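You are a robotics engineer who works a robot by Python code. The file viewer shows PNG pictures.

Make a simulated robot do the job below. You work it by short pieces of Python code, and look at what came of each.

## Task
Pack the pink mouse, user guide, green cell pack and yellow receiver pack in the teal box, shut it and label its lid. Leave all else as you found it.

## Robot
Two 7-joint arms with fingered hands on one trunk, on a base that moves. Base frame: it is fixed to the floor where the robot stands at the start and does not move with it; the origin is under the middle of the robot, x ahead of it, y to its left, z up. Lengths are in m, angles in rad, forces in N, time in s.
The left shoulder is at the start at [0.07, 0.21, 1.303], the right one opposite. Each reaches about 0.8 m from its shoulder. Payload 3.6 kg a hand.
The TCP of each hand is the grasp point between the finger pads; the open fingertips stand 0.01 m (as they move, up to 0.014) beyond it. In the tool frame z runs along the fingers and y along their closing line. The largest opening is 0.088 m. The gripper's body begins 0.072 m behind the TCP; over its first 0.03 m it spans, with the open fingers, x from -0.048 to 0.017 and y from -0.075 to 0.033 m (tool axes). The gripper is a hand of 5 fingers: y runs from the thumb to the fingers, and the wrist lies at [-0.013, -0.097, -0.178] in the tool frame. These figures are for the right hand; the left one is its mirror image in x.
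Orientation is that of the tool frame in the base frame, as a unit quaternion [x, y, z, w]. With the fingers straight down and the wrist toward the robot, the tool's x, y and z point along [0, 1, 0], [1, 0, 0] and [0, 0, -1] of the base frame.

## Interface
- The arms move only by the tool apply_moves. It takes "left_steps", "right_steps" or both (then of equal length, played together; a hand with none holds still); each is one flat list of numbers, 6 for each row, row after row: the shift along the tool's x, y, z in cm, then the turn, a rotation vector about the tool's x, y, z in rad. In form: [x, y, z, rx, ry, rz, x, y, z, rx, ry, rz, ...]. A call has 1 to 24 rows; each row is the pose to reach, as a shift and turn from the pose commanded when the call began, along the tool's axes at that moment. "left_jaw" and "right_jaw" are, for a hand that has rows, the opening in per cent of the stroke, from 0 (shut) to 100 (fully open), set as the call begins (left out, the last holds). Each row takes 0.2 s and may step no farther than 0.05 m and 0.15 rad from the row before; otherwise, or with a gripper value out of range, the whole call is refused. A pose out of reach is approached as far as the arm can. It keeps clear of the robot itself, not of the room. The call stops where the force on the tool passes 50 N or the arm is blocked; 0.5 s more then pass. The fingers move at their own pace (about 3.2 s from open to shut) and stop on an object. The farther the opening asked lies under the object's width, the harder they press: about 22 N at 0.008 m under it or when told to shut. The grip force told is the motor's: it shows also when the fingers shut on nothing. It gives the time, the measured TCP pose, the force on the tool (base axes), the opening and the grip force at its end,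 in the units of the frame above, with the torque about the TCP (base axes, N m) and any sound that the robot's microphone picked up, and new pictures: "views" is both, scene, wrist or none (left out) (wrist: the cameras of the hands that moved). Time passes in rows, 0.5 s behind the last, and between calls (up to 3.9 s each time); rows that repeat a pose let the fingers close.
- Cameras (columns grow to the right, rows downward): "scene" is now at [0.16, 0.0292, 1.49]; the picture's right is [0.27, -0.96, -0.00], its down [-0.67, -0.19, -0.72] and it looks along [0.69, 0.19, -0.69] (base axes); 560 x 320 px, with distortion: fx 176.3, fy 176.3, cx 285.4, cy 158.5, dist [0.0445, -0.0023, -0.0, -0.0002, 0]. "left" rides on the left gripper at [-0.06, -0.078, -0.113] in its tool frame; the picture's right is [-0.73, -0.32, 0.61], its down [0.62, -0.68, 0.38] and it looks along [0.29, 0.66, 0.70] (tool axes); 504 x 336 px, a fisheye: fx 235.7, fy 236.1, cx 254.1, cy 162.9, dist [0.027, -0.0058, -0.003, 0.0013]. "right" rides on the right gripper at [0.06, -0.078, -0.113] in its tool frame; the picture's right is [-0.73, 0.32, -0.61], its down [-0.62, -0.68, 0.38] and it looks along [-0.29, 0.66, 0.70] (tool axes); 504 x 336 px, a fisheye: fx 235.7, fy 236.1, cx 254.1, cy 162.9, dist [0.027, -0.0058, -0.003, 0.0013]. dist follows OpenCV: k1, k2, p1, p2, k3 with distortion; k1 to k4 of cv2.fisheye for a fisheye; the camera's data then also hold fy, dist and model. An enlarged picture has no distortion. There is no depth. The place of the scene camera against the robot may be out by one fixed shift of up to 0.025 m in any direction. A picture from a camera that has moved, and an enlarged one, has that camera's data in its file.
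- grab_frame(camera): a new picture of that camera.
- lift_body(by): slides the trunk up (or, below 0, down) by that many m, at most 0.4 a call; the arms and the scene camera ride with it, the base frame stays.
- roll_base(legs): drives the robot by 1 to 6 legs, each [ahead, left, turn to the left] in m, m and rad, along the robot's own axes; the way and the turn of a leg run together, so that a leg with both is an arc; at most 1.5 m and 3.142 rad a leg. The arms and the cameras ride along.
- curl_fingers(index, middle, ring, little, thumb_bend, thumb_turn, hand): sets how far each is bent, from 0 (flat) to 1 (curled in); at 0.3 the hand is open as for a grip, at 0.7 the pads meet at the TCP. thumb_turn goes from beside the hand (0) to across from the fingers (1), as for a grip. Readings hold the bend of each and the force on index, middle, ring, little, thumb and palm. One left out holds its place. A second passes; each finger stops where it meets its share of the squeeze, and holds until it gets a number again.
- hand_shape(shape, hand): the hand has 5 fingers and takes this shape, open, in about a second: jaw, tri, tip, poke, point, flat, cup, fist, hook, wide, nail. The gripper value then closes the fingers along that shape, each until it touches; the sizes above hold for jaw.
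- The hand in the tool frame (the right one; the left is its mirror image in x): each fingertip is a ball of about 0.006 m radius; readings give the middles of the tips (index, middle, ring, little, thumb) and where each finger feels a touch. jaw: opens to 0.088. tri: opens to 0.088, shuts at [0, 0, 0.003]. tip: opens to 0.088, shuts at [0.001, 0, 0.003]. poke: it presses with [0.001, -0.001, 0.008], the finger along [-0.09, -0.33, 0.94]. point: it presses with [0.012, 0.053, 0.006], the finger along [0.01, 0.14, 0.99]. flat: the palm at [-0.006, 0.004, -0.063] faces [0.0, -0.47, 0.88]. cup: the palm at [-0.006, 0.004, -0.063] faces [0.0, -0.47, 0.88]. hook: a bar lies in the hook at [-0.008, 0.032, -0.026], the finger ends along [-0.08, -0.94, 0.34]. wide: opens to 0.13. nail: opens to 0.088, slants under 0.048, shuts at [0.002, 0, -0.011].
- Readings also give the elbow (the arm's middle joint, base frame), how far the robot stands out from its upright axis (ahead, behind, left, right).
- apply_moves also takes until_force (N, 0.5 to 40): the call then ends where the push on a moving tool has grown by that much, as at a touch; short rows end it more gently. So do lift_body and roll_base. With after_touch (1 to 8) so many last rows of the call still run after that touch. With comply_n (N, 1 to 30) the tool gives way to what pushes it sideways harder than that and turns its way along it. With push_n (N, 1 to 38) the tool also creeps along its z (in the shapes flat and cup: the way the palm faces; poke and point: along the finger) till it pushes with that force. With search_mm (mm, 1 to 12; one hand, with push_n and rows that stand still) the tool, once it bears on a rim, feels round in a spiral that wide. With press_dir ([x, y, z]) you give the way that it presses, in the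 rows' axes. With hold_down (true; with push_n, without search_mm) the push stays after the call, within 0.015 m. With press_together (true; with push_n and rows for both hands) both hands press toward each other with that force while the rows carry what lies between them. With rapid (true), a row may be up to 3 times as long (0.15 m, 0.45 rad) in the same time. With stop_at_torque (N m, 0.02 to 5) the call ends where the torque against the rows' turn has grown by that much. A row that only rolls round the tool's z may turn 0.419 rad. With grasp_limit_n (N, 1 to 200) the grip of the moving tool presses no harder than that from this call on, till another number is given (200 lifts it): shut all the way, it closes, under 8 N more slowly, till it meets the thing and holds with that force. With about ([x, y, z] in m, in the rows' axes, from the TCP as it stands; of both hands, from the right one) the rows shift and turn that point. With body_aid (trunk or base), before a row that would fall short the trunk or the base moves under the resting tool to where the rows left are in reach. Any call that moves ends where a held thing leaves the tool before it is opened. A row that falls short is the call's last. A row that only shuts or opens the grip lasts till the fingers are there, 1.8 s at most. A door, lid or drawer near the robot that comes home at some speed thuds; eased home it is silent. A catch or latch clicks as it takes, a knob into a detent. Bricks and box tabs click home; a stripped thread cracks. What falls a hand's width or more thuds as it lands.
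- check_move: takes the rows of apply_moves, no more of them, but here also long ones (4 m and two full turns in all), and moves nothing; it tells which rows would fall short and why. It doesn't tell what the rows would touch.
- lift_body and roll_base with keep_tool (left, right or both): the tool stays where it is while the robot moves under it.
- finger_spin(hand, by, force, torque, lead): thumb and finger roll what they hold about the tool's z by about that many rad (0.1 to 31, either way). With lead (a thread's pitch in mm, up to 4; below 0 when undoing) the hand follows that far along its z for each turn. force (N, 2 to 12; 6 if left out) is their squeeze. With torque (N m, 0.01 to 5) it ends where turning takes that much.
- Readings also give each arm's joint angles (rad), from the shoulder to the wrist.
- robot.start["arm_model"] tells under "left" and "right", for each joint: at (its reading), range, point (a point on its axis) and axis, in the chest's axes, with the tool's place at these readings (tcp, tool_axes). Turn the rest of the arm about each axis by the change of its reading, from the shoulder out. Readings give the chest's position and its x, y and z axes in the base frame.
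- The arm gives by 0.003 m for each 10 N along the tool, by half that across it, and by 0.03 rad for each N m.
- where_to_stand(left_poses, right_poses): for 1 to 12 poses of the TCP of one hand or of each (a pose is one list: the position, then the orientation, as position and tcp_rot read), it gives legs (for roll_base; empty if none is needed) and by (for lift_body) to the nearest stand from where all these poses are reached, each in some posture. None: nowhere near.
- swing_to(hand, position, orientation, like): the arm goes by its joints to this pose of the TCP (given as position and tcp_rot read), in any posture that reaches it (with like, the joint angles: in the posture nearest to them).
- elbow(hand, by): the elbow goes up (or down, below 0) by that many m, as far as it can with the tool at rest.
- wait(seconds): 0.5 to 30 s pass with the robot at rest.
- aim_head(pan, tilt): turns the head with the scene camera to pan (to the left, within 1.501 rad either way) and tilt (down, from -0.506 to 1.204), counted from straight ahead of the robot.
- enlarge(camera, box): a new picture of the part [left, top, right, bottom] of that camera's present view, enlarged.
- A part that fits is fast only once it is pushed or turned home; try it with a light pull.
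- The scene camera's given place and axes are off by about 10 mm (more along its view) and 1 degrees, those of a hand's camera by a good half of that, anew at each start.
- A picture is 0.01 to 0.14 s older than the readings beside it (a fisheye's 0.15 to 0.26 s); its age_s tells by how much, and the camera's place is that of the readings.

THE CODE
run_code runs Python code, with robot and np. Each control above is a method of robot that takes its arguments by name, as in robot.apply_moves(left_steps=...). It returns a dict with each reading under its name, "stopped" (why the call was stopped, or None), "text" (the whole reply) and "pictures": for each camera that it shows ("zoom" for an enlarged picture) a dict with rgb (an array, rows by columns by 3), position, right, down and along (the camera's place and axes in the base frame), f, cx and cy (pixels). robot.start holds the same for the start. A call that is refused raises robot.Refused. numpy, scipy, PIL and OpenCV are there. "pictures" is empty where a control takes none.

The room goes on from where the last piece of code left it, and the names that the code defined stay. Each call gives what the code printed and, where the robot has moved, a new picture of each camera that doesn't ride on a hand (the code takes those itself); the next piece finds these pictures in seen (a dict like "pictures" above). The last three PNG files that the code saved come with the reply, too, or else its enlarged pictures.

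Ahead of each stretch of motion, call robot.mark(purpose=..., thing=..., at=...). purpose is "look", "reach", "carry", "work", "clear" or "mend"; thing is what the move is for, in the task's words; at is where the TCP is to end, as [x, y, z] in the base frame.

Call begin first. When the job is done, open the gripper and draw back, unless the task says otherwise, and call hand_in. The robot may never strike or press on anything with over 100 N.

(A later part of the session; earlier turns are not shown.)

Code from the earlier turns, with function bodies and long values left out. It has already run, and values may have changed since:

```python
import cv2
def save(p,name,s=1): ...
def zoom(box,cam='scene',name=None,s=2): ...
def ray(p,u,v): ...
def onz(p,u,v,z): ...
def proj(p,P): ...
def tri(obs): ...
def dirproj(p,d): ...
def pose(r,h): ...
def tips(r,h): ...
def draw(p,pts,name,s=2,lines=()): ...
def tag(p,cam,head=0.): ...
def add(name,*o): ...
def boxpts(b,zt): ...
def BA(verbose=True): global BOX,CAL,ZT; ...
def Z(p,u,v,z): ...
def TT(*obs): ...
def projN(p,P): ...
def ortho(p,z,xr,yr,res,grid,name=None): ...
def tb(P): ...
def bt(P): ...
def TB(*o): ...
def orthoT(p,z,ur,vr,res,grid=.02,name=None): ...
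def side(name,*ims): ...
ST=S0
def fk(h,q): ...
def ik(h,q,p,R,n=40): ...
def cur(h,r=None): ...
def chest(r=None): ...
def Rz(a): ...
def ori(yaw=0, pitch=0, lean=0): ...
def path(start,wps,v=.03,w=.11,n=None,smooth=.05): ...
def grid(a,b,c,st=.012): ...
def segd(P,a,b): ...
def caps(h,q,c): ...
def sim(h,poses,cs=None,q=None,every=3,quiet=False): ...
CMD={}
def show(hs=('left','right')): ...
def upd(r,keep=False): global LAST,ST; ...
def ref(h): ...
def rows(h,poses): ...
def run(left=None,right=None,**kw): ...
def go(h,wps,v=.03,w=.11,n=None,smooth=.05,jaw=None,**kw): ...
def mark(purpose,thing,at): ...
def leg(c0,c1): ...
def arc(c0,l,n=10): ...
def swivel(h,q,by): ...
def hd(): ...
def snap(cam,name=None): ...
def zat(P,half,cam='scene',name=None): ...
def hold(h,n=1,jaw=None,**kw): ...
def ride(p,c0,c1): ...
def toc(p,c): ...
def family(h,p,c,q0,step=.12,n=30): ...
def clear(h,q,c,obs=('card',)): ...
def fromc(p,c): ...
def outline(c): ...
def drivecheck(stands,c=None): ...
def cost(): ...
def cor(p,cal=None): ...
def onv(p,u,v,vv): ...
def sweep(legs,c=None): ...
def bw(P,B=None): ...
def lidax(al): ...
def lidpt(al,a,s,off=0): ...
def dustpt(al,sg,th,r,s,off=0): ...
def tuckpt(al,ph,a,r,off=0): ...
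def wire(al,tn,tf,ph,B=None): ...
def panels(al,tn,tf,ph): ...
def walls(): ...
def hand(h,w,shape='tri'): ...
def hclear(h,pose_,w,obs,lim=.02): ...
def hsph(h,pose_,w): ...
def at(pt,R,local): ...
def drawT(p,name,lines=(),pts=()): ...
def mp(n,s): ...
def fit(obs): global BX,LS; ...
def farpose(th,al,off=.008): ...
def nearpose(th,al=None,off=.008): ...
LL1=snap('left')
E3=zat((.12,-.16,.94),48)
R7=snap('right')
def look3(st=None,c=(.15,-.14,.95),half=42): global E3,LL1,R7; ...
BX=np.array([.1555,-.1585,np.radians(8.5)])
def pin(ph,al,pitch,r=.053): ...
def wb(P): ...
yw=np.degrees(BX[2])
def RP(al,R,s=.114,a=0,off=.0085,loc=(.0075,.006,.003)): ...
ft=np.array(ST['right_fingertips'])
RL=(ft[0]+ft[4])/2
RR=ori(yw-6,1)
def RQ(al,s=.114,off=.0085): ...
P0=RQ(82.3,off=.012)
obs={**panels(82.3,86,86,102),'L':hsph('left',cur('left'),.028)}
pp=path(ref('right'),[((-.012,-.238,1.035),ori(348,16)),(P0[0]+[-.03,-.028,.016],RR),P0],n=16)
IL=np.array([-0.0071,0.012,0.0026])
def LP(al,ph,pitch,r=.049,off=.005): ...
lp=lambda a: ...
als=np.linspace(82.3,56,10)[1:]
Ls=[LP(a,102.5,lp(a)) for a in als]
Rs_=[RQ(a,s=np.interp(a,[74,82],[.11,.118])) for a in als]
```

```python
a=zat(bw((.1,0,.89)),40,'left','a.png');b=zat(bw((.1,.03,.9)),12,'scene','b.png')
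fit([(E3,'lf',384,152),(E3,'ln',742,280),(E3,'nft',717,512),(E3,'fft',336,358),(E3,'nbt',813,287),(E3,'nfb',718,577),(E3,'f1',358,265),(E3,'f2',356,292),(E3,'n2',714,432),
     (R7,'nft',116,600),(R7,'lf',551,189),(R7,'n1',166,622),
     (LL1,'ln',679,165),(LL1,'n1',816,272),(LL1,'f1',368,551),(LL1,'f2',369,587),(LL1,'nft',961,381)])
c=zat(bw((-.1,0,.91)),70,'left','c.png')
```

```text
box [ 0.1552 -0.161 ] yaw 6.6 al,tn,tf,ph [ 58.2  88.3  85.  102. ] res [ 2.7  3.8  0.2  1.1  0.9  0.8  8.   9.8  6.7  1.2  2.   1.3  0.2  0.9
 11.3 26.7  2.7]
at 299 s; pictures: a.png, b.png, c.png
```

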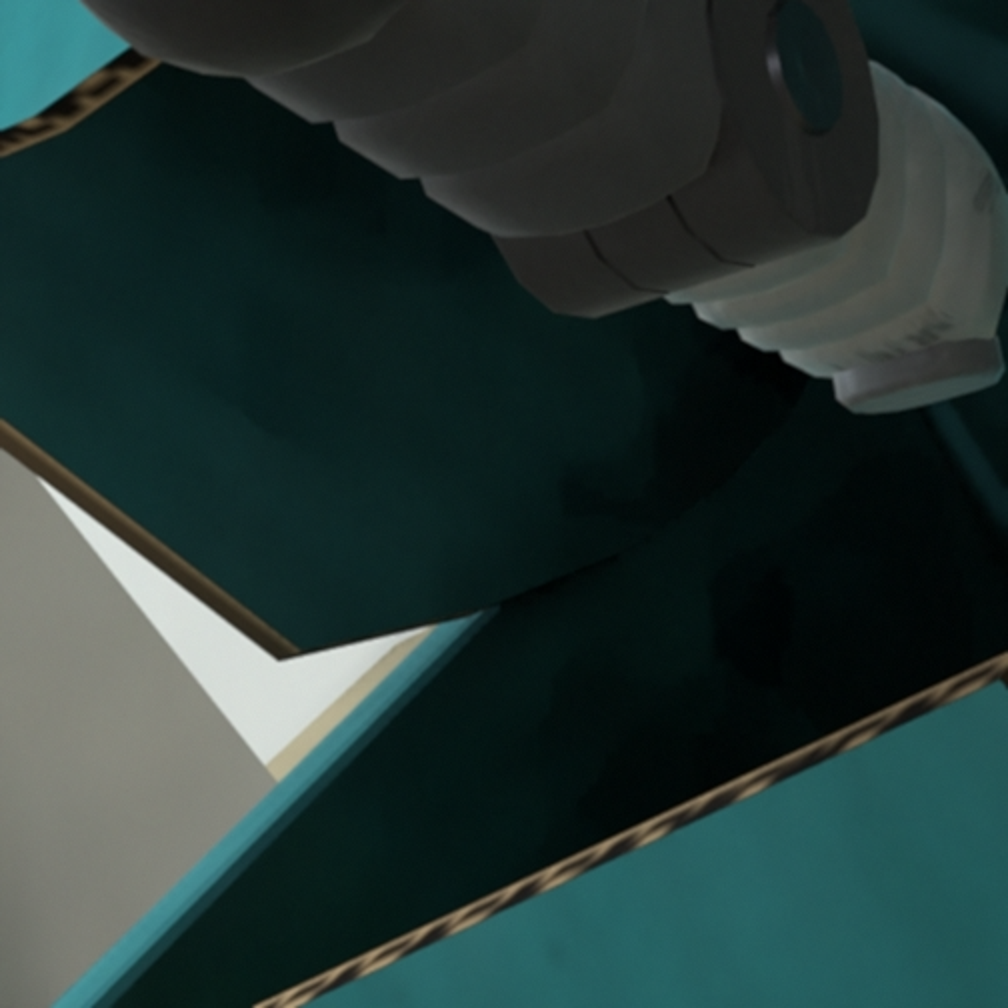

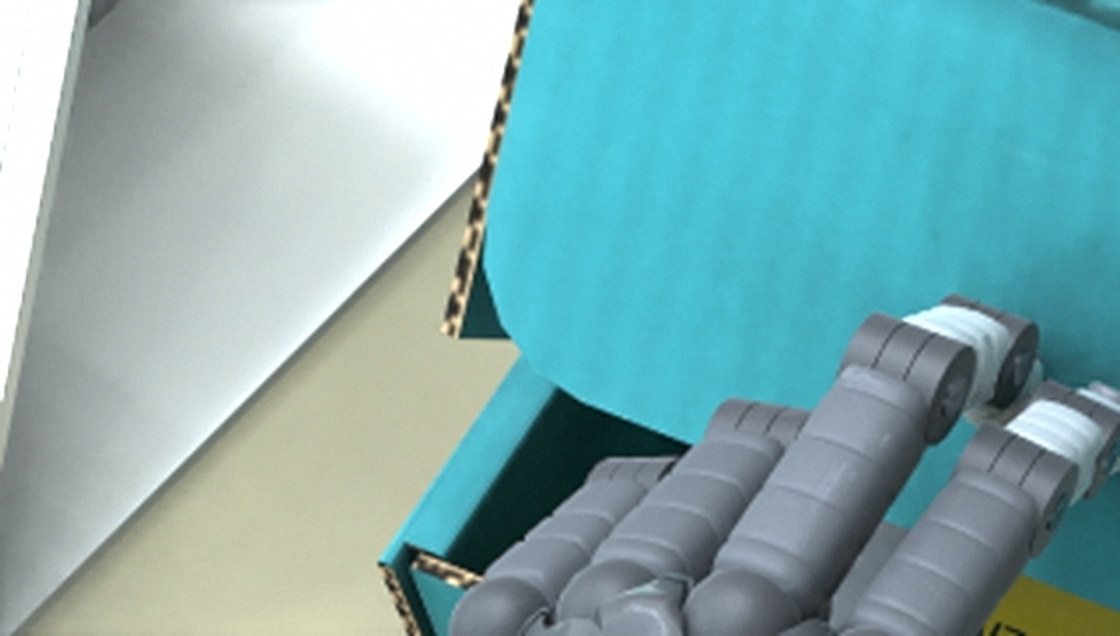

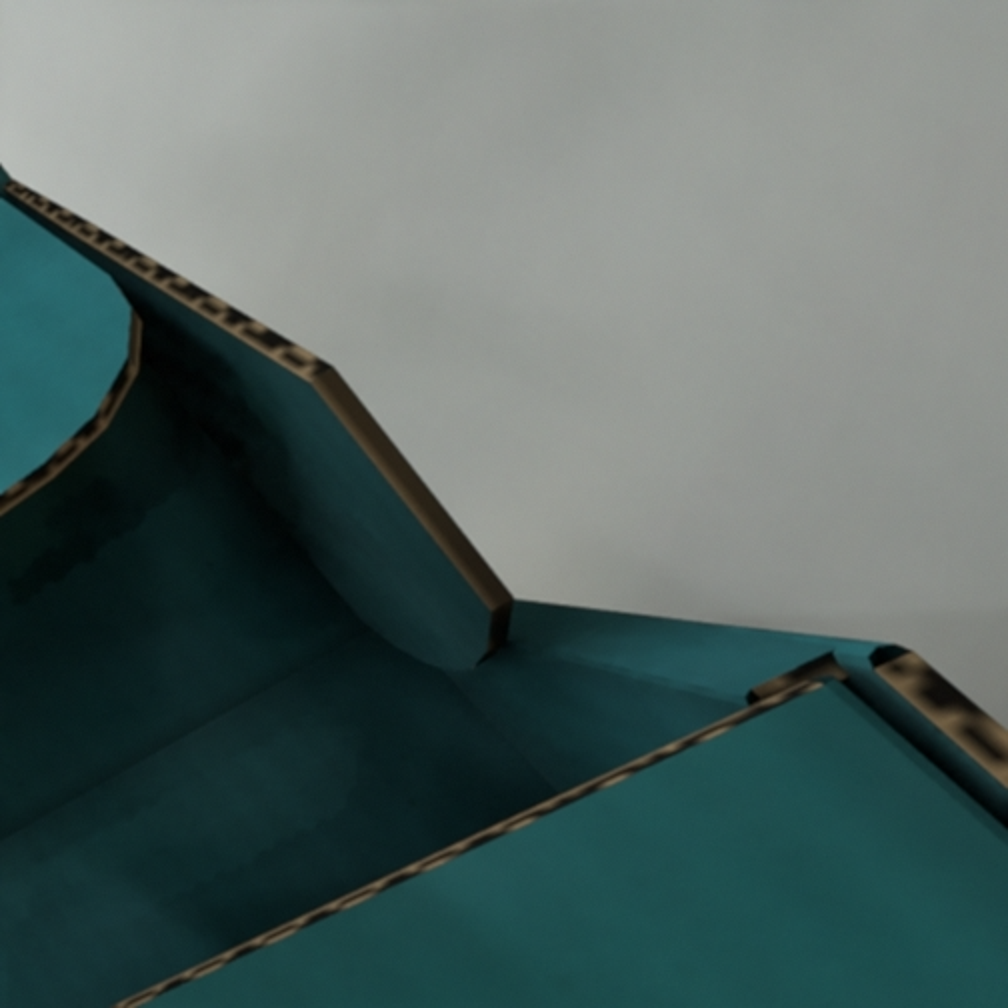

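```python
fit([(E3,'lf',384,152),(E3,'ln',742,280),(E3,'nft',717,512),(E3,'fft',336,358),(E3,'nbt',813,287),(E3,'nfb',718,577),(E3,'f1',356,292),(E3,'n1',714,432),
     (R7,'nft',116,600),(R7,'lf',551,189),(R7,'n1',166,622),
     (LL1,'ln',679,165),(LL1,'n1',816,272),(LL1,'f1',369,587),(LL1,'f2',440,637),(LL1,'nft',961,381)])
als=np.linspace(56,37,8)[1:]
Ls=[LP(a,np.interp(a,[37,56],[107.5,102.5]),lp(a)) for a in als];Rs_=[RQ(a,s=.11) for a in als]
run(left=Ls,right=Rs_,until_force=7);print(ST['left_fingertips'],ST['right_fingertips'])
look3((37,89,89,107.5),c=(.15,-.14,.90),half=35)
```

```text
box [ 0.1552 -0.1612] yaw 6.7 al,tn,tf,ph [ 57.3  87.5  87.  102. ] res [1.4 2.5 0.2 1.1 1.  0.8 0.6 0.7 0.8 0.7 0.8 0.4 3.5 0.4 1.  2.5]
{'left_touch': [None, [0.0057, 0.0135, 0.0089], None, None, None], 'right_touch': [[0.0108, 0.0347, 0.0091], None, None, None, None], "left joints allow a turn about the tool's z of": [2.443, -0.698], "right joints allow a turn about the tool's z of": [0.873, -1.571]}
t 301.6 stopped None chest [-0.1803  0.2611 -0.7878  1.3633] []
left [ 0.1446 -0.0918  0.9107] y [ 0.096 -0.561  0.822] z [ 0.139 -0.81  -0.569] F [0.2 2.4 1.5] w 0.0442 gf 1.2 [0.2, 2.2, 0.0, 0.0, 0.0, 0.0] 
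   elb [0.0971 0.3669 1.0654] q [0.101, 0.272, -0.813, 1.314, 0.52, 0.424, -0.225]
right [ 0.1467 -0.1485  0.9593] y [1.    0.011 0.017] z [ 0.017 -0.001 -1.   ] F [ 0.3 -1.1  1.8] w 0.0491 gf 0.1 [1.3, 0.0, 0.0, 0.0, 0.2, 0.0] 
   elb [-0.2473 -0.1615  1.1614] q [0.684, 0.534, -1.047, 1.606, 0.784, -0.908, 0.087]
[[-0.0076, 0.0081, 0.002], [0.0074, 0.0122, 0.003], [0.0213, -0.0059, -0.0466], [0.0315, -0.0074, -0.052], [0.0055, -0.0495, 0.0006]] [[0.0076, 0.0319, 0.003], [-0.0062, 0.0304, 0.0032], [-0.022, -0.0065, -0.0464], [-0.0309, -0.0075, -0.0528], [-0.0002, -0.0312, 0.0013]]
at 302 s; pictures: scene, l.png, s.png, r.png
```

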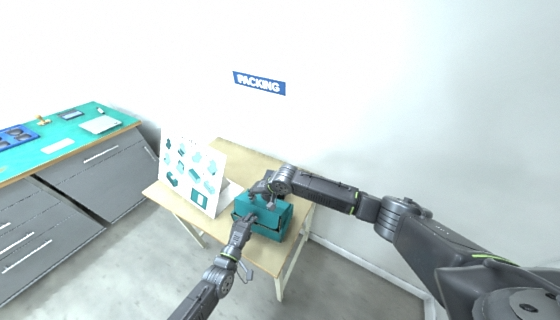

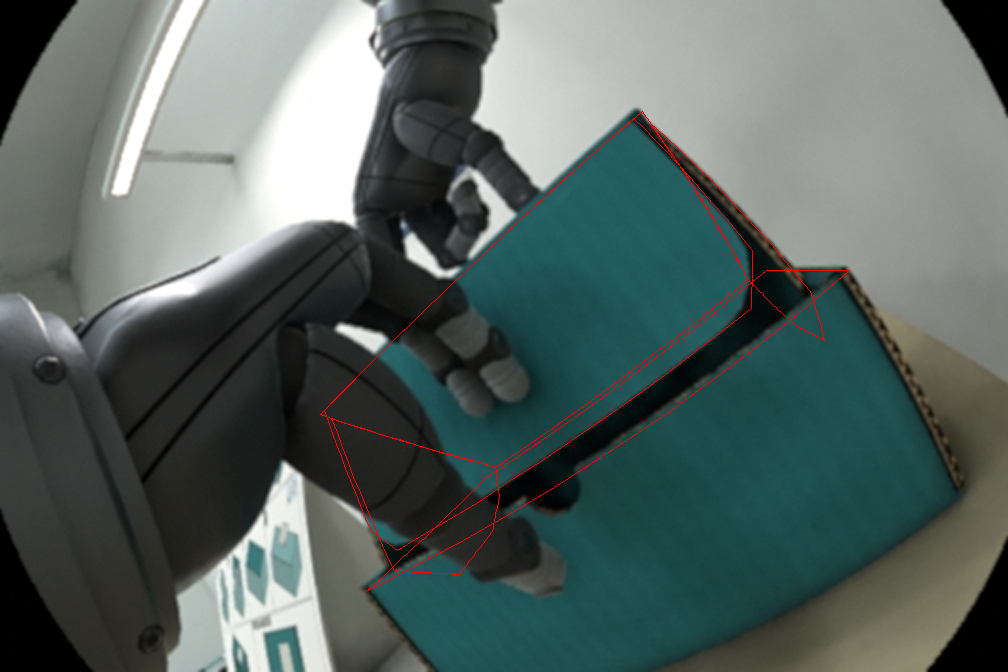

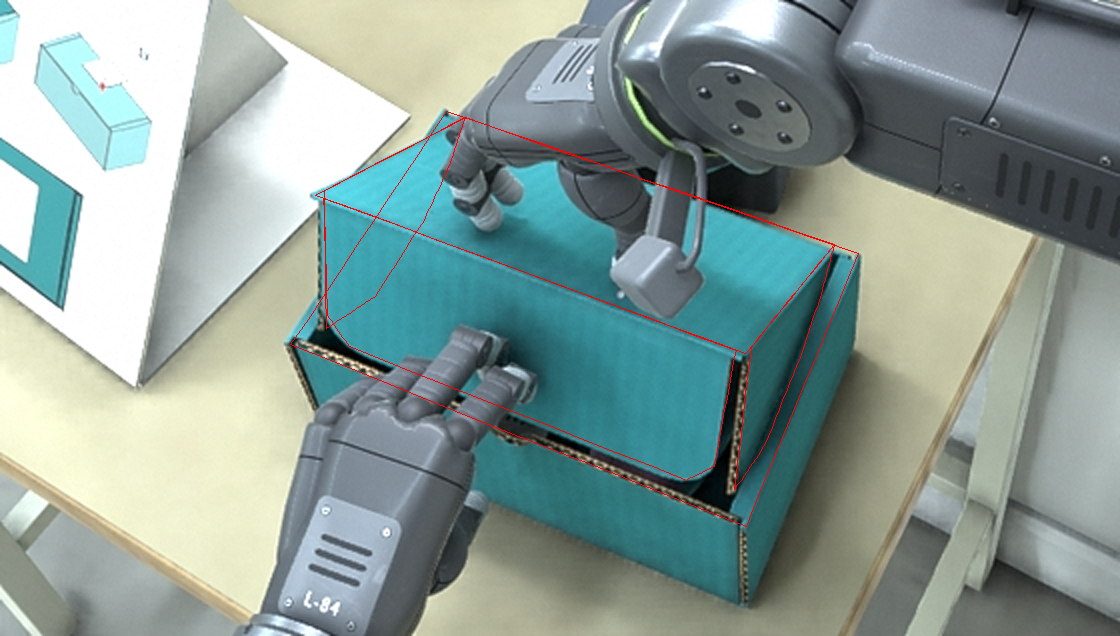

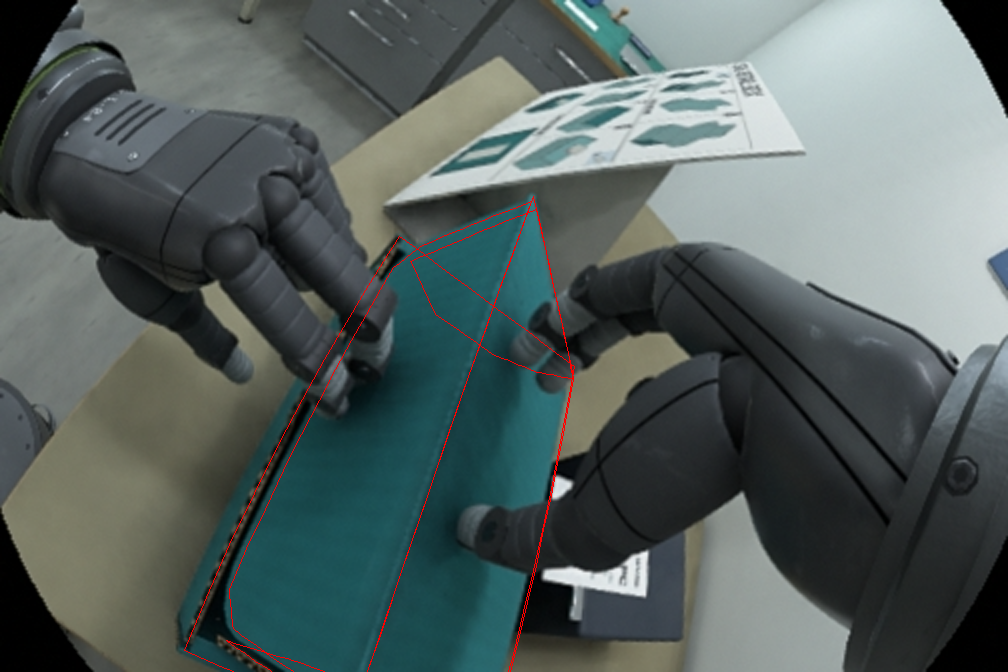

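```python
als=np.linspace(37,29,5)[1:]
Ls=[LP(a,np.interp(a,[29,32,37],[107.5,108.7,108]),55,r=np.interp(a,[29,33],[.046,.049])) for a in als];Rs_=[RQ(a,s=.11) for a in als]
run(left=Ls,right=Rs_,until_force=6)
look3((29,89,89,107.5),c=(.15,-.14,.90),half=35)
```

```text
{'left_touch': [None, [0.0041, 0.0144, 0.0063], None, None, None], 'right_touch': [None, None, None, None, [0.0029, -0.0343, 0.0083]], "left joints allow a turn about the tool's z of": [2.443, -0.873], "right joints allow a turn about the tool's z of": [0.873, -1.571]}
t 303.1 stopped None chest [-0.1808  0.2612 -0.7879  1.3633] []
left [ 0.1447 -0.088   0.8924] y [ 0.095 -0.562  0.822] z [ 0.136 -0.81  -0.57 ] F [-1.4  3.   0.1] w 0.0439 gf 1.3 [0.2, 2.4, 0.1, 0.0, 0.0, 0.0] 
   elb [0.0971 0.363  1.0654] q [0.122, 0.262, -0.843, 1.232, 0.508, 0.487, -0.194]
right [ 0.1468 -0.1401  0.949 ] y [1.    0.01  0.015] z [ 0.016 -0.002 -1.   ] F [-0.1 -0.6  2.3] w 0.0487 gf 0.0 [0.0, 0.0, 0.0, 0.0, 2.0, 0.0] 
   elb [-0.2455 -0.1552  1.1532] q [0.66, 0.518, -1.056, 1.597, 0.749, -0.89, 0.101]
at 303 s; pictures: scene, l.png, s.png, r.png
```

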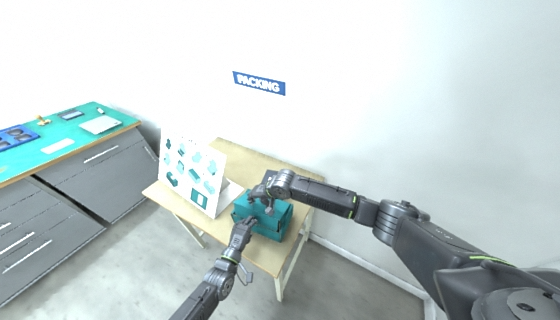

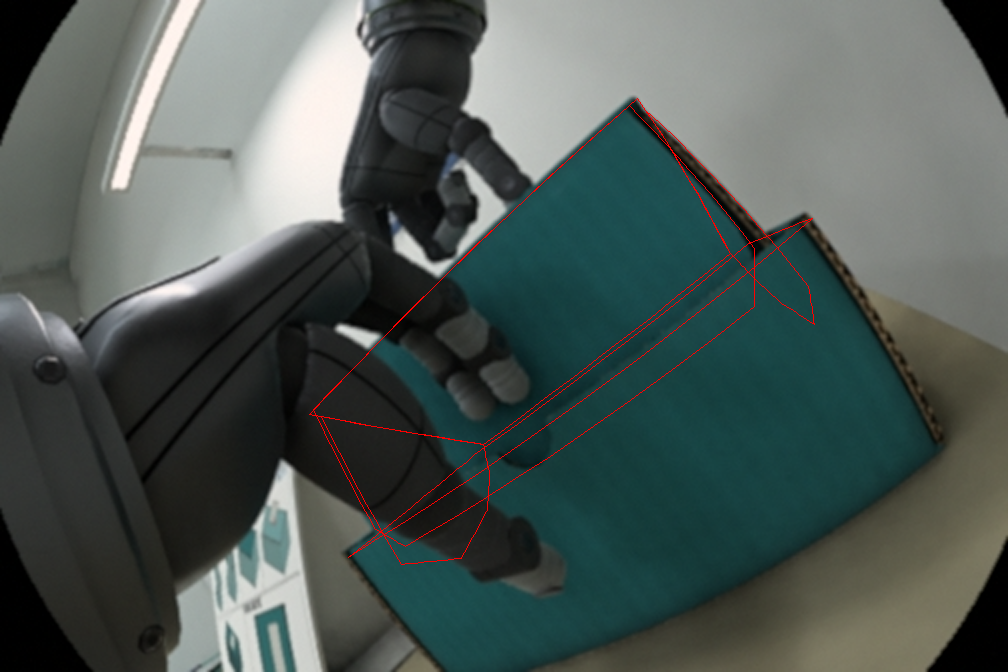

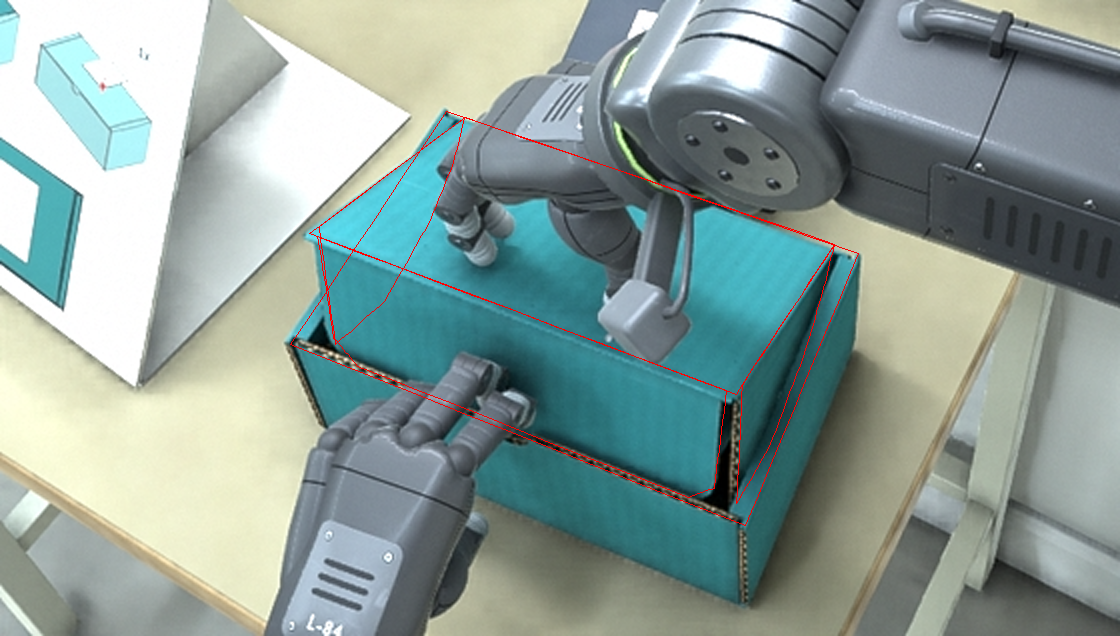

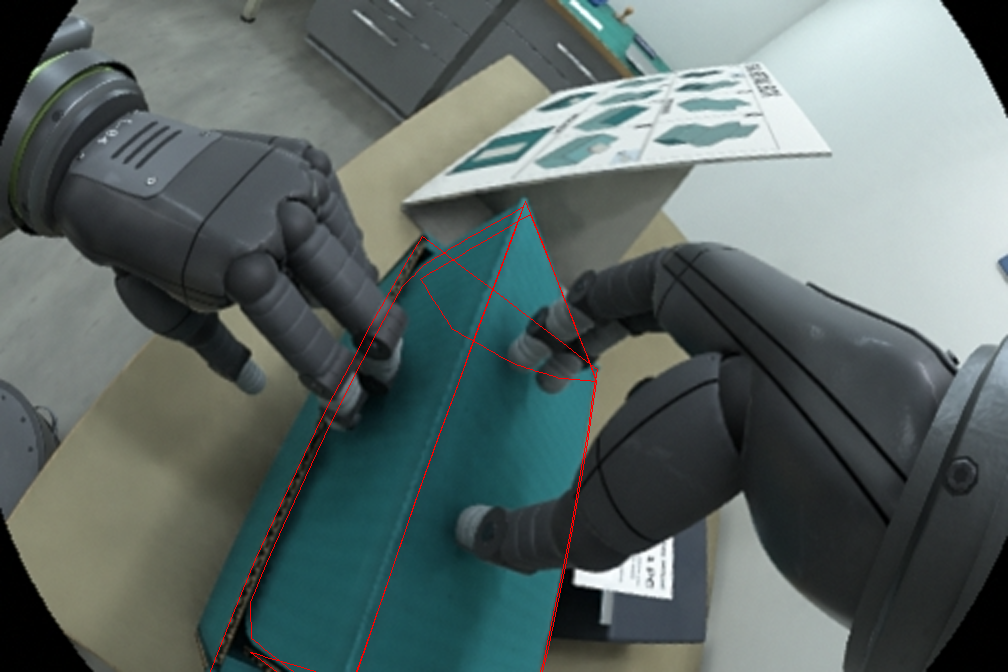

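```python
als=np.r_[np.linspace(29,2,10)[1:],0.5,-1,-2]
Rs_=[RQ(a,s=.11) for a in als]
pl,Rl=ref('left')
Ls=path((pl,Rl),[(pl+[-.004,.04,.012],None)],n=8)
run(left=Ls,right=Rs_,until_force=10)
print(wb(tb(tips(ST,'right'))))
look3((0,90,90,90),c=(.15,-.16,.88),half=35)
```

```text
{'right_touch': [None, [-0.0114, 0.0307, 0.0102], None, None, [0.003, -0.0353, 0.0099]], "left joints allow a turn about the tool's z of": [2.443, -0.873], "right joints allow a turn about the tool's z of": [1.396, -1.571]}
t 307.3 stopped None chest [-0.1806  0.2612 -0.7878  1.3632] []
left [ 0.1422 -0.0516  0.9079] y [ 0.097 -0.563  0.821] z [ 0.138 -0.809 -0.571] F [-0.1  0.3  0.5] w 0.0441 gf 0.0 [0.0, 0.0, 0.1, 0.0, 0.1, 0.0] 
   elb [0.0944 0.4081 1.0685] q [0.012, 0.356, -0.799, 1.412, 0.518, 0.449, -0.222]
right [ 0.1447 -0.1212  0.8934] y [1.    0.01  0.015] z [ 0.016 -0.002 -1.   ] F [0.3 0.9 3.8] w 0.0533 gf 5.8 [0.0, 1.9, 0.0, 0.0, 1.6, 0.0] 
   elb [-0.24   -0.139   1.1338] q [0.6, 0.466, -1.11, 1.478, 0.679, -0.761, 0.103]
[[ 0.026   0.0446  0.8905]
 [ 0.0241  0.0302  0.8893]
 [-0.0153  0.02    0.9397]
 [-0.0173  0.0113  0.9461]
 [-0.0373  0.0441  0.8897]]
at 307 s; pictures: scene, l.png, s.png, r.png
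```

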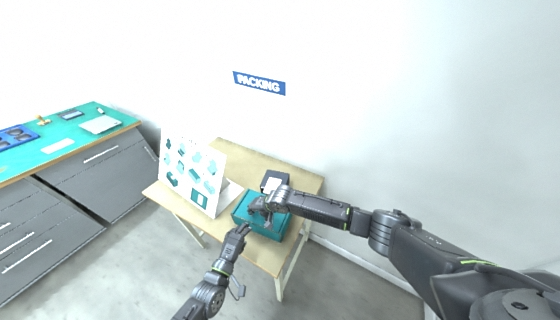

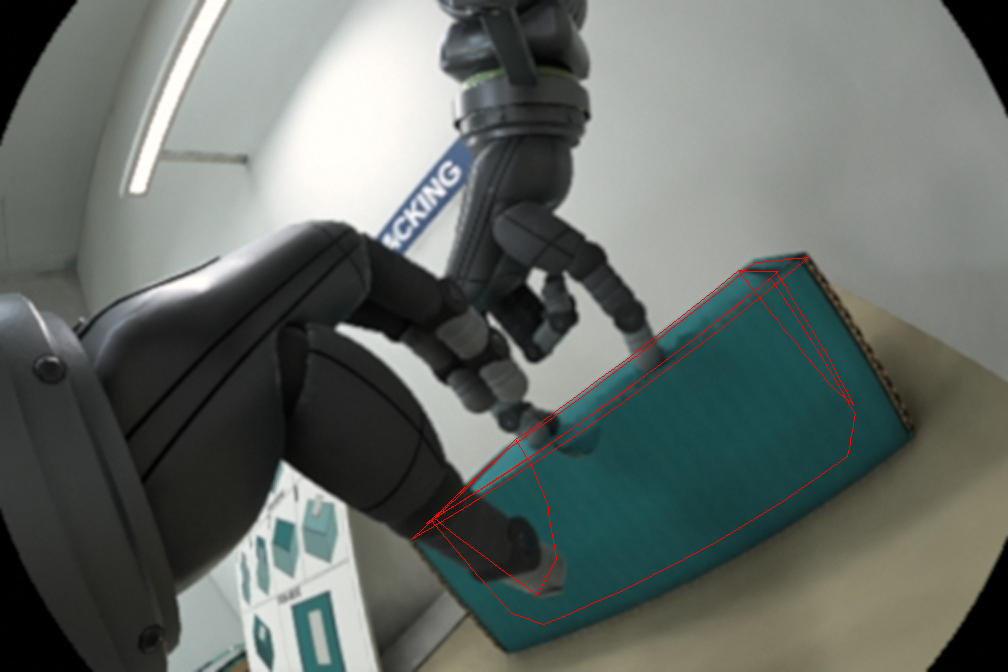

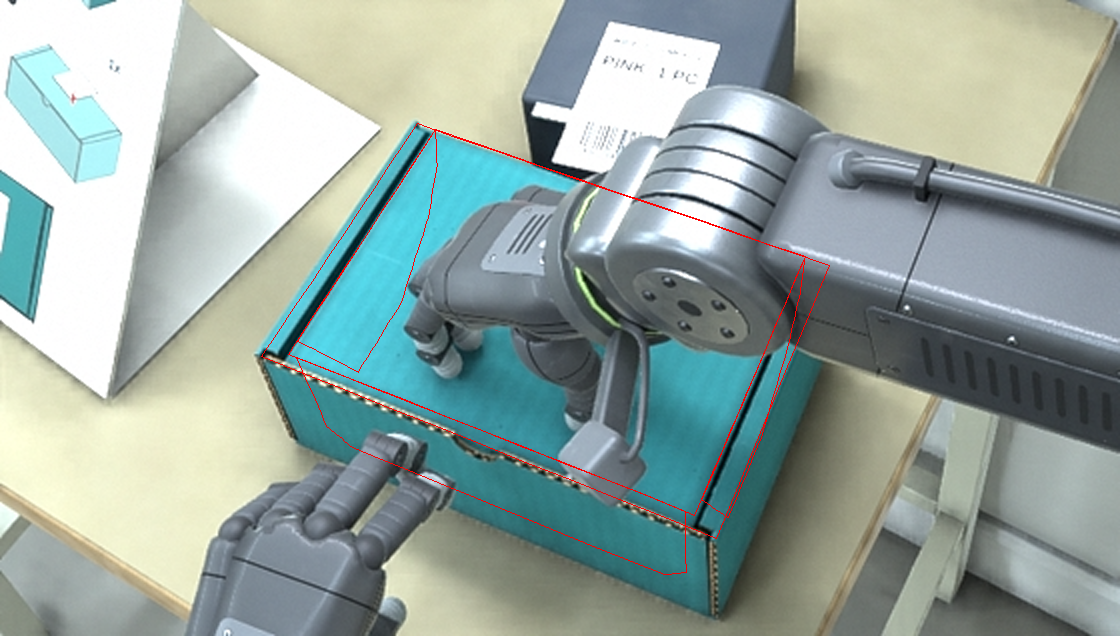

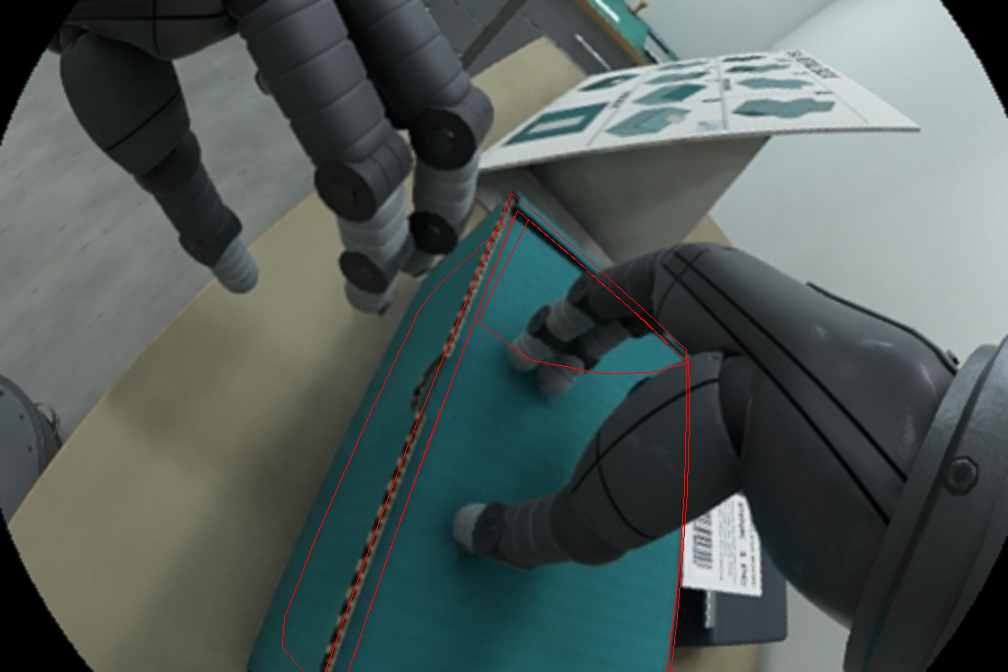

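```python
CMD.pop('right',None)
pr,Rr=cur('right')
RB=ori(np.degrees(BX[2])-4,0)
PB=bw((.007,-.086,.908))
Rs_=path((pr,Rr),[(pr+[.001,-.008,.018],None),(PB,RB)],n=11)
LW=((.205,-.02,.985),ori(283,30))
Ls=path(ref('left'),[LW],n=11)
sim('left',Ls,every=5);sim('right',Rs_,every=5)
mark('reach','teal box',bw((.007,-.086,.879)))
run(left=Ls,right=Rs_,right_jaw=100,left_jaw=10)
print(wb(tb(tips(ST,'right'))))
look3((0,90,90,90),c=(.16,-.2,.88),half=35)
```

```text
0 [ 0.146 -0.05   0.911] err0.000 q [ 0.01  0.37 -0.78  1.44  0.53  0.4  -0.23] elb [0.1  0.41 1.07] {}
5 [ 0.177 -0.034  0.95 ] err0.000 q [-0.12  0.35 -0.5   1.77  0.57 -0.14 -0.32] elb [0.08 0.43 1.07] {}
10 [ 0.205 -0.02   0.985] err0.000 q [-0.11  0.29 -0.33  1.96  0.47 -0.6  -0.25] elb [0.07 0.42 1.07] {}
0 [ 0.145 -0.124  0.899] err0.000 q [ 0.61  0.47 -1.11  1.48  0.69 -0.77  0.1 ] elb [-0.24 -0.14  1.14] {}
5 [ 0.158 -0.185  0.91 ] err0.000 q [ 0.73  0.46 -1.11  1.28  0.95 -0.73 -0.15] elb [-0.22 -0.16  1.16] {}
10 [ 0.172 -0.246  0.908] err0.000 q [ 0.84  0.37 -1.08  0.94  1.24 -0.72 -0.53] elb [-0.18 -0.16  1.18] {}
{"left joints allow a turn about the tool's z of": [4.887, -0.349], "right joints allow a turn about the tool's z of": [1.92, -0.524]}
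t 310.1 stopped None chest [-0.1794  0.2606 -0.7878  1.3621] []
left [ 0.2012 -0.0186  0.9852] y [ 0.195 -0.844  0.499] z [ 0.109 -0.487 -0.867] F [ 0.5 -0.  -0.1] w 0.0094 gf 0.2 [0.1, 0.1, 0.1, 0.0, 0.1, 0.1] 
   elb [0.0596 0.4219 1.0612] q [-0.134, 0.274, -0.314, 1.981, 0.482, -0.609, -0.278]
right [ 0.1727 -0.2466  0.9038] y [0.999 0.053 0.005] z [ 0.006 -0.001 -1.   ] F [-0.4  0.2 -0.3] w 0.0827 gf 0.0 [0.0, 0.0, 0.0, 0.0, 0.1, 0.0] 
   elb [-0.1843 -0.1585  1.1741] q [0.826, 0.377, -1.063, 0.958, 1.229, -0.723, -0.529]
[[ 0.0569 -0.0832  0.9015]
 [ 0.0563 -0.0978  0.9013]
 [ 0.0004 -0.107   0.9507]
 [-0.0024 -0.1171  0.9566]
 [-0.0419 -0.0841  0.9027]]
at 310 s; pictures: scene, l.png, s.png, r.png
```

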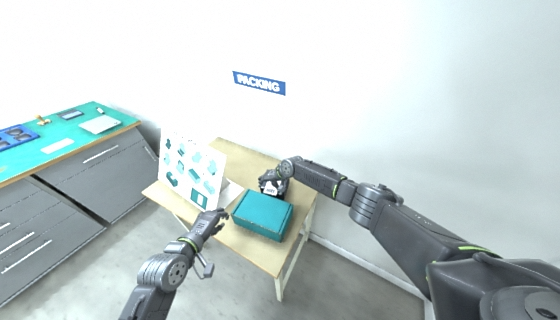

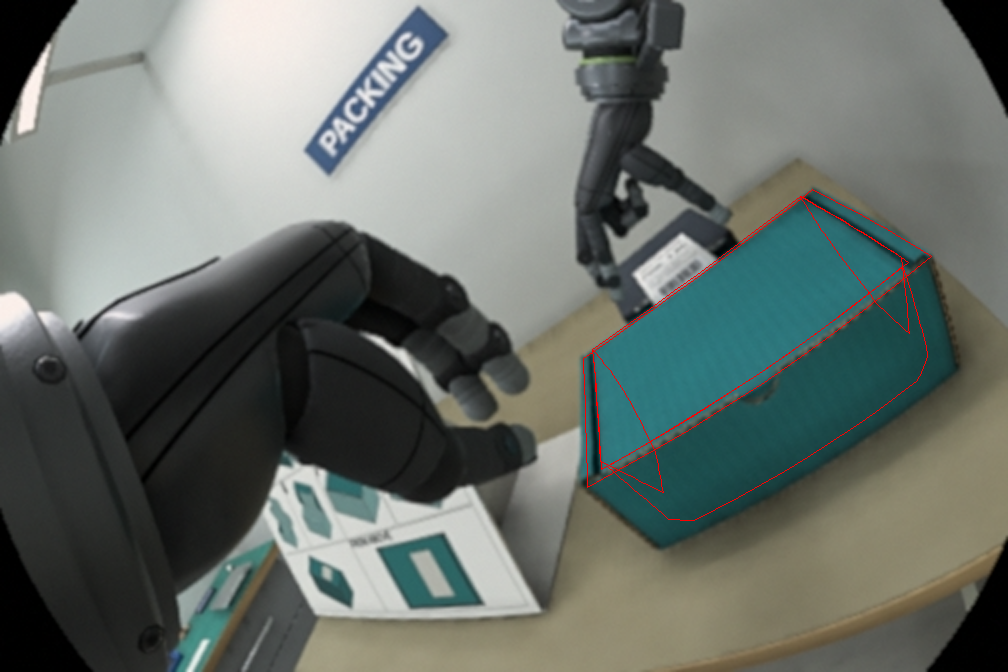

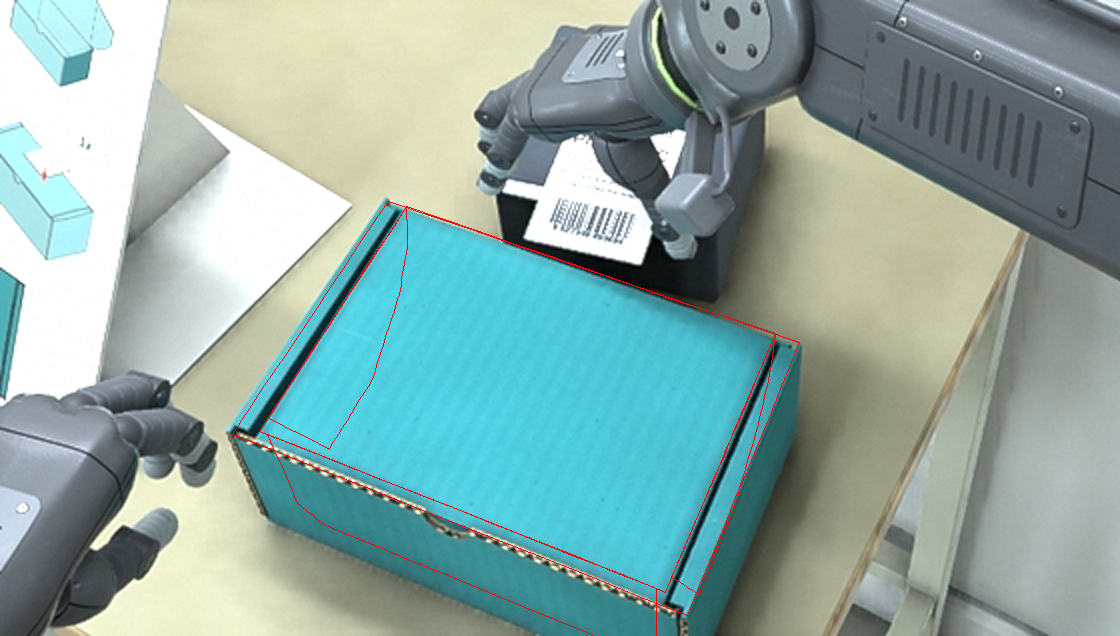

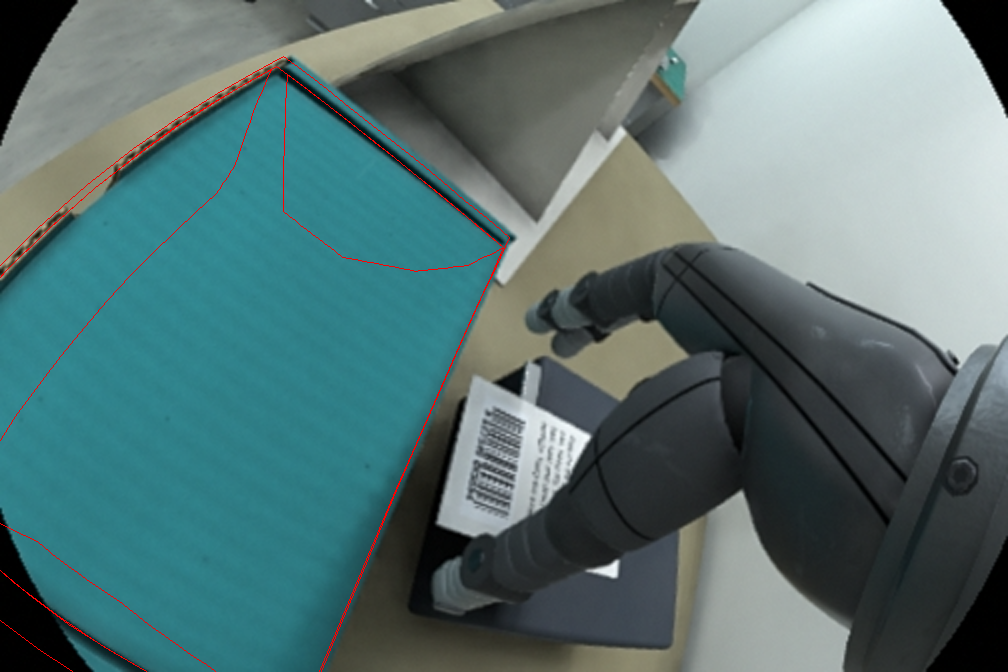

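```python
for n,o in {'far free':((E3,524,243),(R7,474,376)),'near free':((E3,643,265),(R7,436,524)),'far at bar':((E3,538,198),(R7,527,397)),'bar far end':((E3,502,191),(R7,527,362)),'disp near bottom':((E3,716,301),(R7,408,612))}.items():print(n,TB(*o))
print(tb(Z(R7,617,578,.875)))
A1=zat((.18,-.26,.875),70,'right','a.png');A2=zat((.18,-.26,.875),12,'scene','b.png');A3=zat((.45,-.1,.9),75,'left','c.png')
```

```text
far free (array([ 0.2061, -0.2373,  0.868 ]), array([0.0025, 0.0025]))
near free (array([ 0.1538, -0.2624,  0.849 ]), array([0.0009, 0.0009]))
far at bar (array([ 0.2097, -0.2584,  0.877 ]), array([0.0023, 0.0023]))
bar far end (array([ 0.2312, -0.256 ,  0.8702]), array([0.0012, 0.0012]))
disp near bottom (array([ 0.1273, -0.294 ,  0.7935]), array([0.0013, 0.0013]))
[ 0.168  -0.3398  0.875 ]
at 310 s; pictures: a.png, b.png, c.png
```

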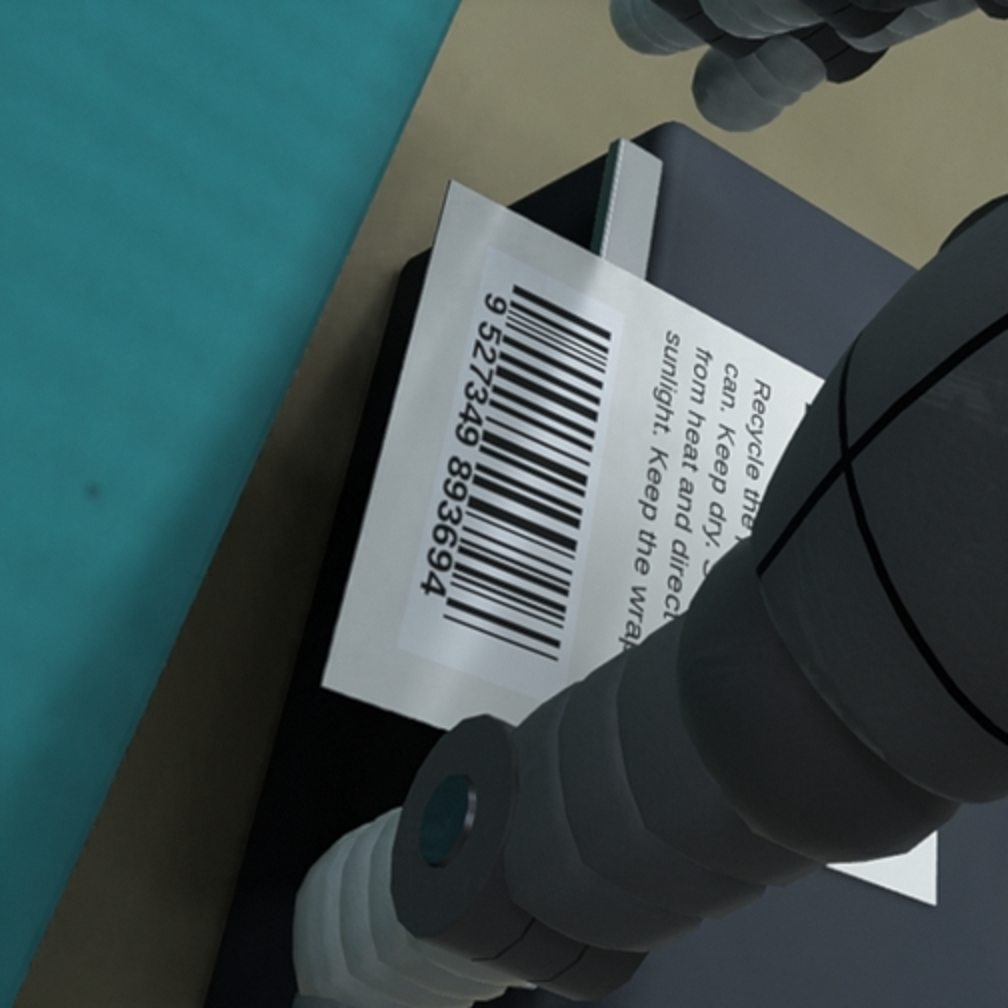

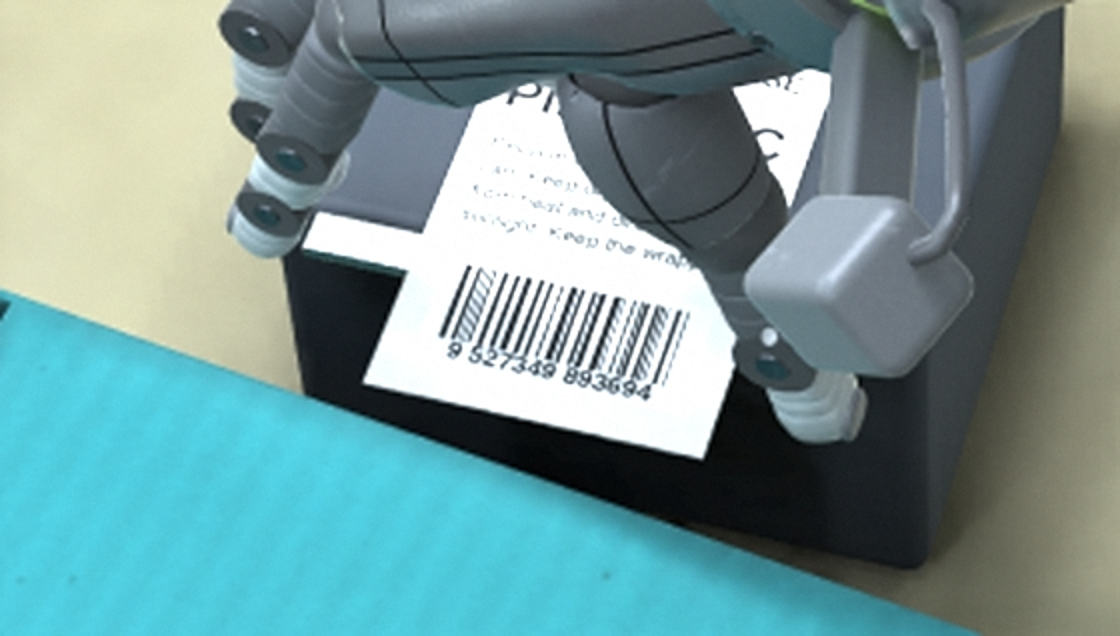

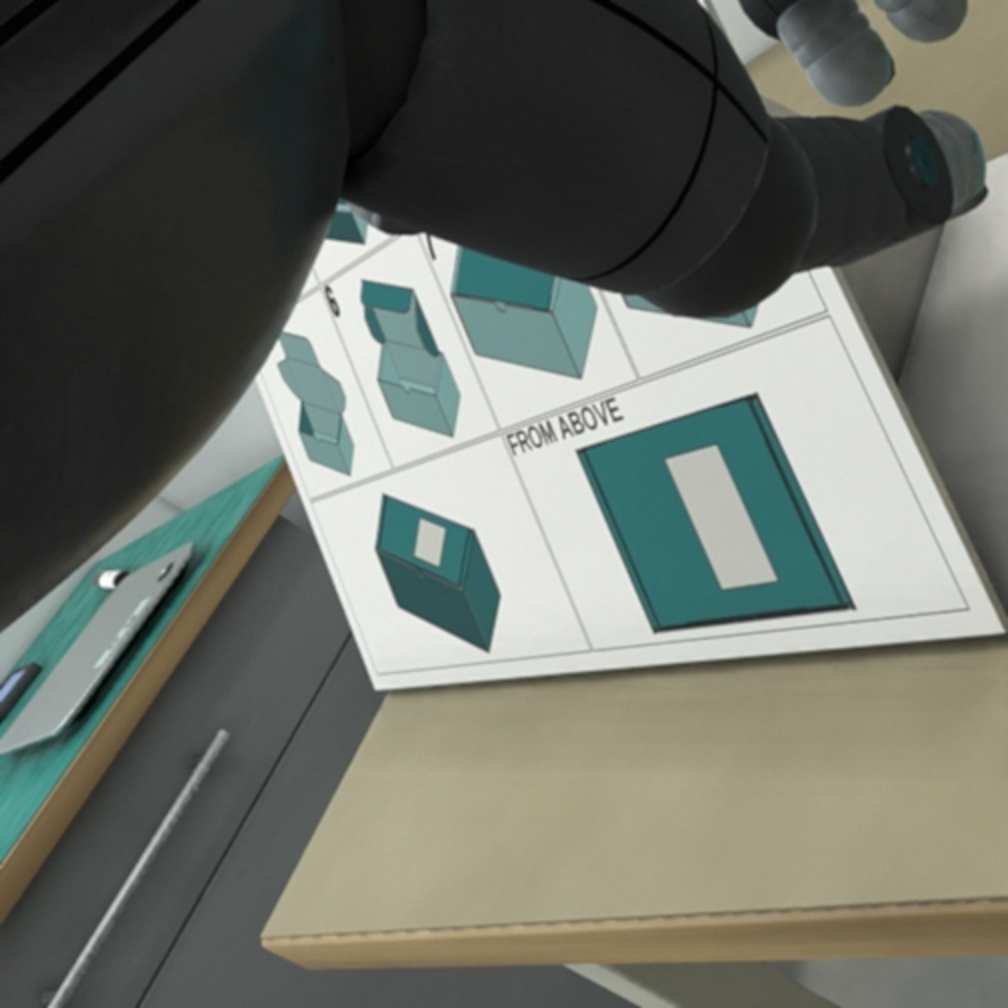

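```python
Hm=cv2.getPerspectiveTransform(np.float32([(578,450),(759,394),(856,609),(654,632)]),np.float32([(.1085,-.0675),(-.1085,-.0675),(-.1085,.0675),(.1085,.0675)]))
print('card label',cv2.perspectiveTransform(np.float32([[(665,459),(717,445),(777,581),(723,589)]]),Hm))
for n,uv in {'farfree':(450,180),'nearfree':(322,686),'barfar front':(623,138),'barfar back':(662,162),'bar@label':(604,256),'nearrear':(936,905)}.items():
    P=tb(Z(A1,*uv,.875));print(n,P,wb(P))
def boxpose(B,loc,dy=-4): return (bw(loc,B),ori(np.degrees(B[2])+dy,0))
B1=np.array([.178,-.110,0.])
loc=(.007,-.0755,.881)
w1=boxpose(BX,(.006,-.080,.893),-4.5);w2=boxpose(BX,(.006,-.080,.881),-4.5);w3=boxpose(B1,loc,-4.5)
CMD.pop('right',None)
pp=path(ref('right'),[w1,w2],n=5)+path(w2,[w3],n=12)
mark('carry','teal box',w3[0])
run(right=pp,until_force=6)
BX=B1.copy()
look3((-1,90,90,90),c=(.17,-.17,.88),half=38)
```

```text
card label [[[ 0.0115 -0.045 ]
  [-0.0482 -0.0448]
  [-0.0482  0.0449]
  [ 0.0095  0.045 ]]]
farfree [ 0.2033 -0.237   0.875 ] [ 0.0389 -0.0809  0.875 ]
nearfree [ 0.1455 -0.2514  0.875 ] [-0.0202 -0.0884  0.875 ]
barfar front [ 0.2287 -0.2561  0.875 ] [ 0.0619 -0.1028  0.875 ]
barfar back [ 0.2304 -0.2632  0.875 ] [ 0.0627 -0.11    0.875 ]
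bar@label [ 0.2106 -0.2608  0.875 ] [ 0.0433 -0.1053  0.875 ]
nearrear [ 0.168  -0.3399  0.875 ] [-0.0083 -0.179   0.875 ]
{'right_touch': [None, None, None, None, [0.0049, -0.0512, -0.0003]], "right joints allow a turn about the tool's z of": [1.571, -0.698]}
t 314.3 stopped None chest [-0.1794  0.2606 -0.7878  1.3621] []
right [ 0.1844 -0.1854  0.8821] y [ 0.997 -0.081 -0.007] z [-0.006  0.003 -1.   ] F [ 0.1 -0.4  0.5] w 0.0878 gf 0.2 [0.0, 0.1, 0.0, 0.0, 1.2, 0.0] 
   elb [-0.1879 -0.1397  1.1513] q [0.731, 0.335, -1.098, 1.112, 0.845, -0.693, -0.049]
at 314 s; pictures: scene, l.png, s.png, r.png
```

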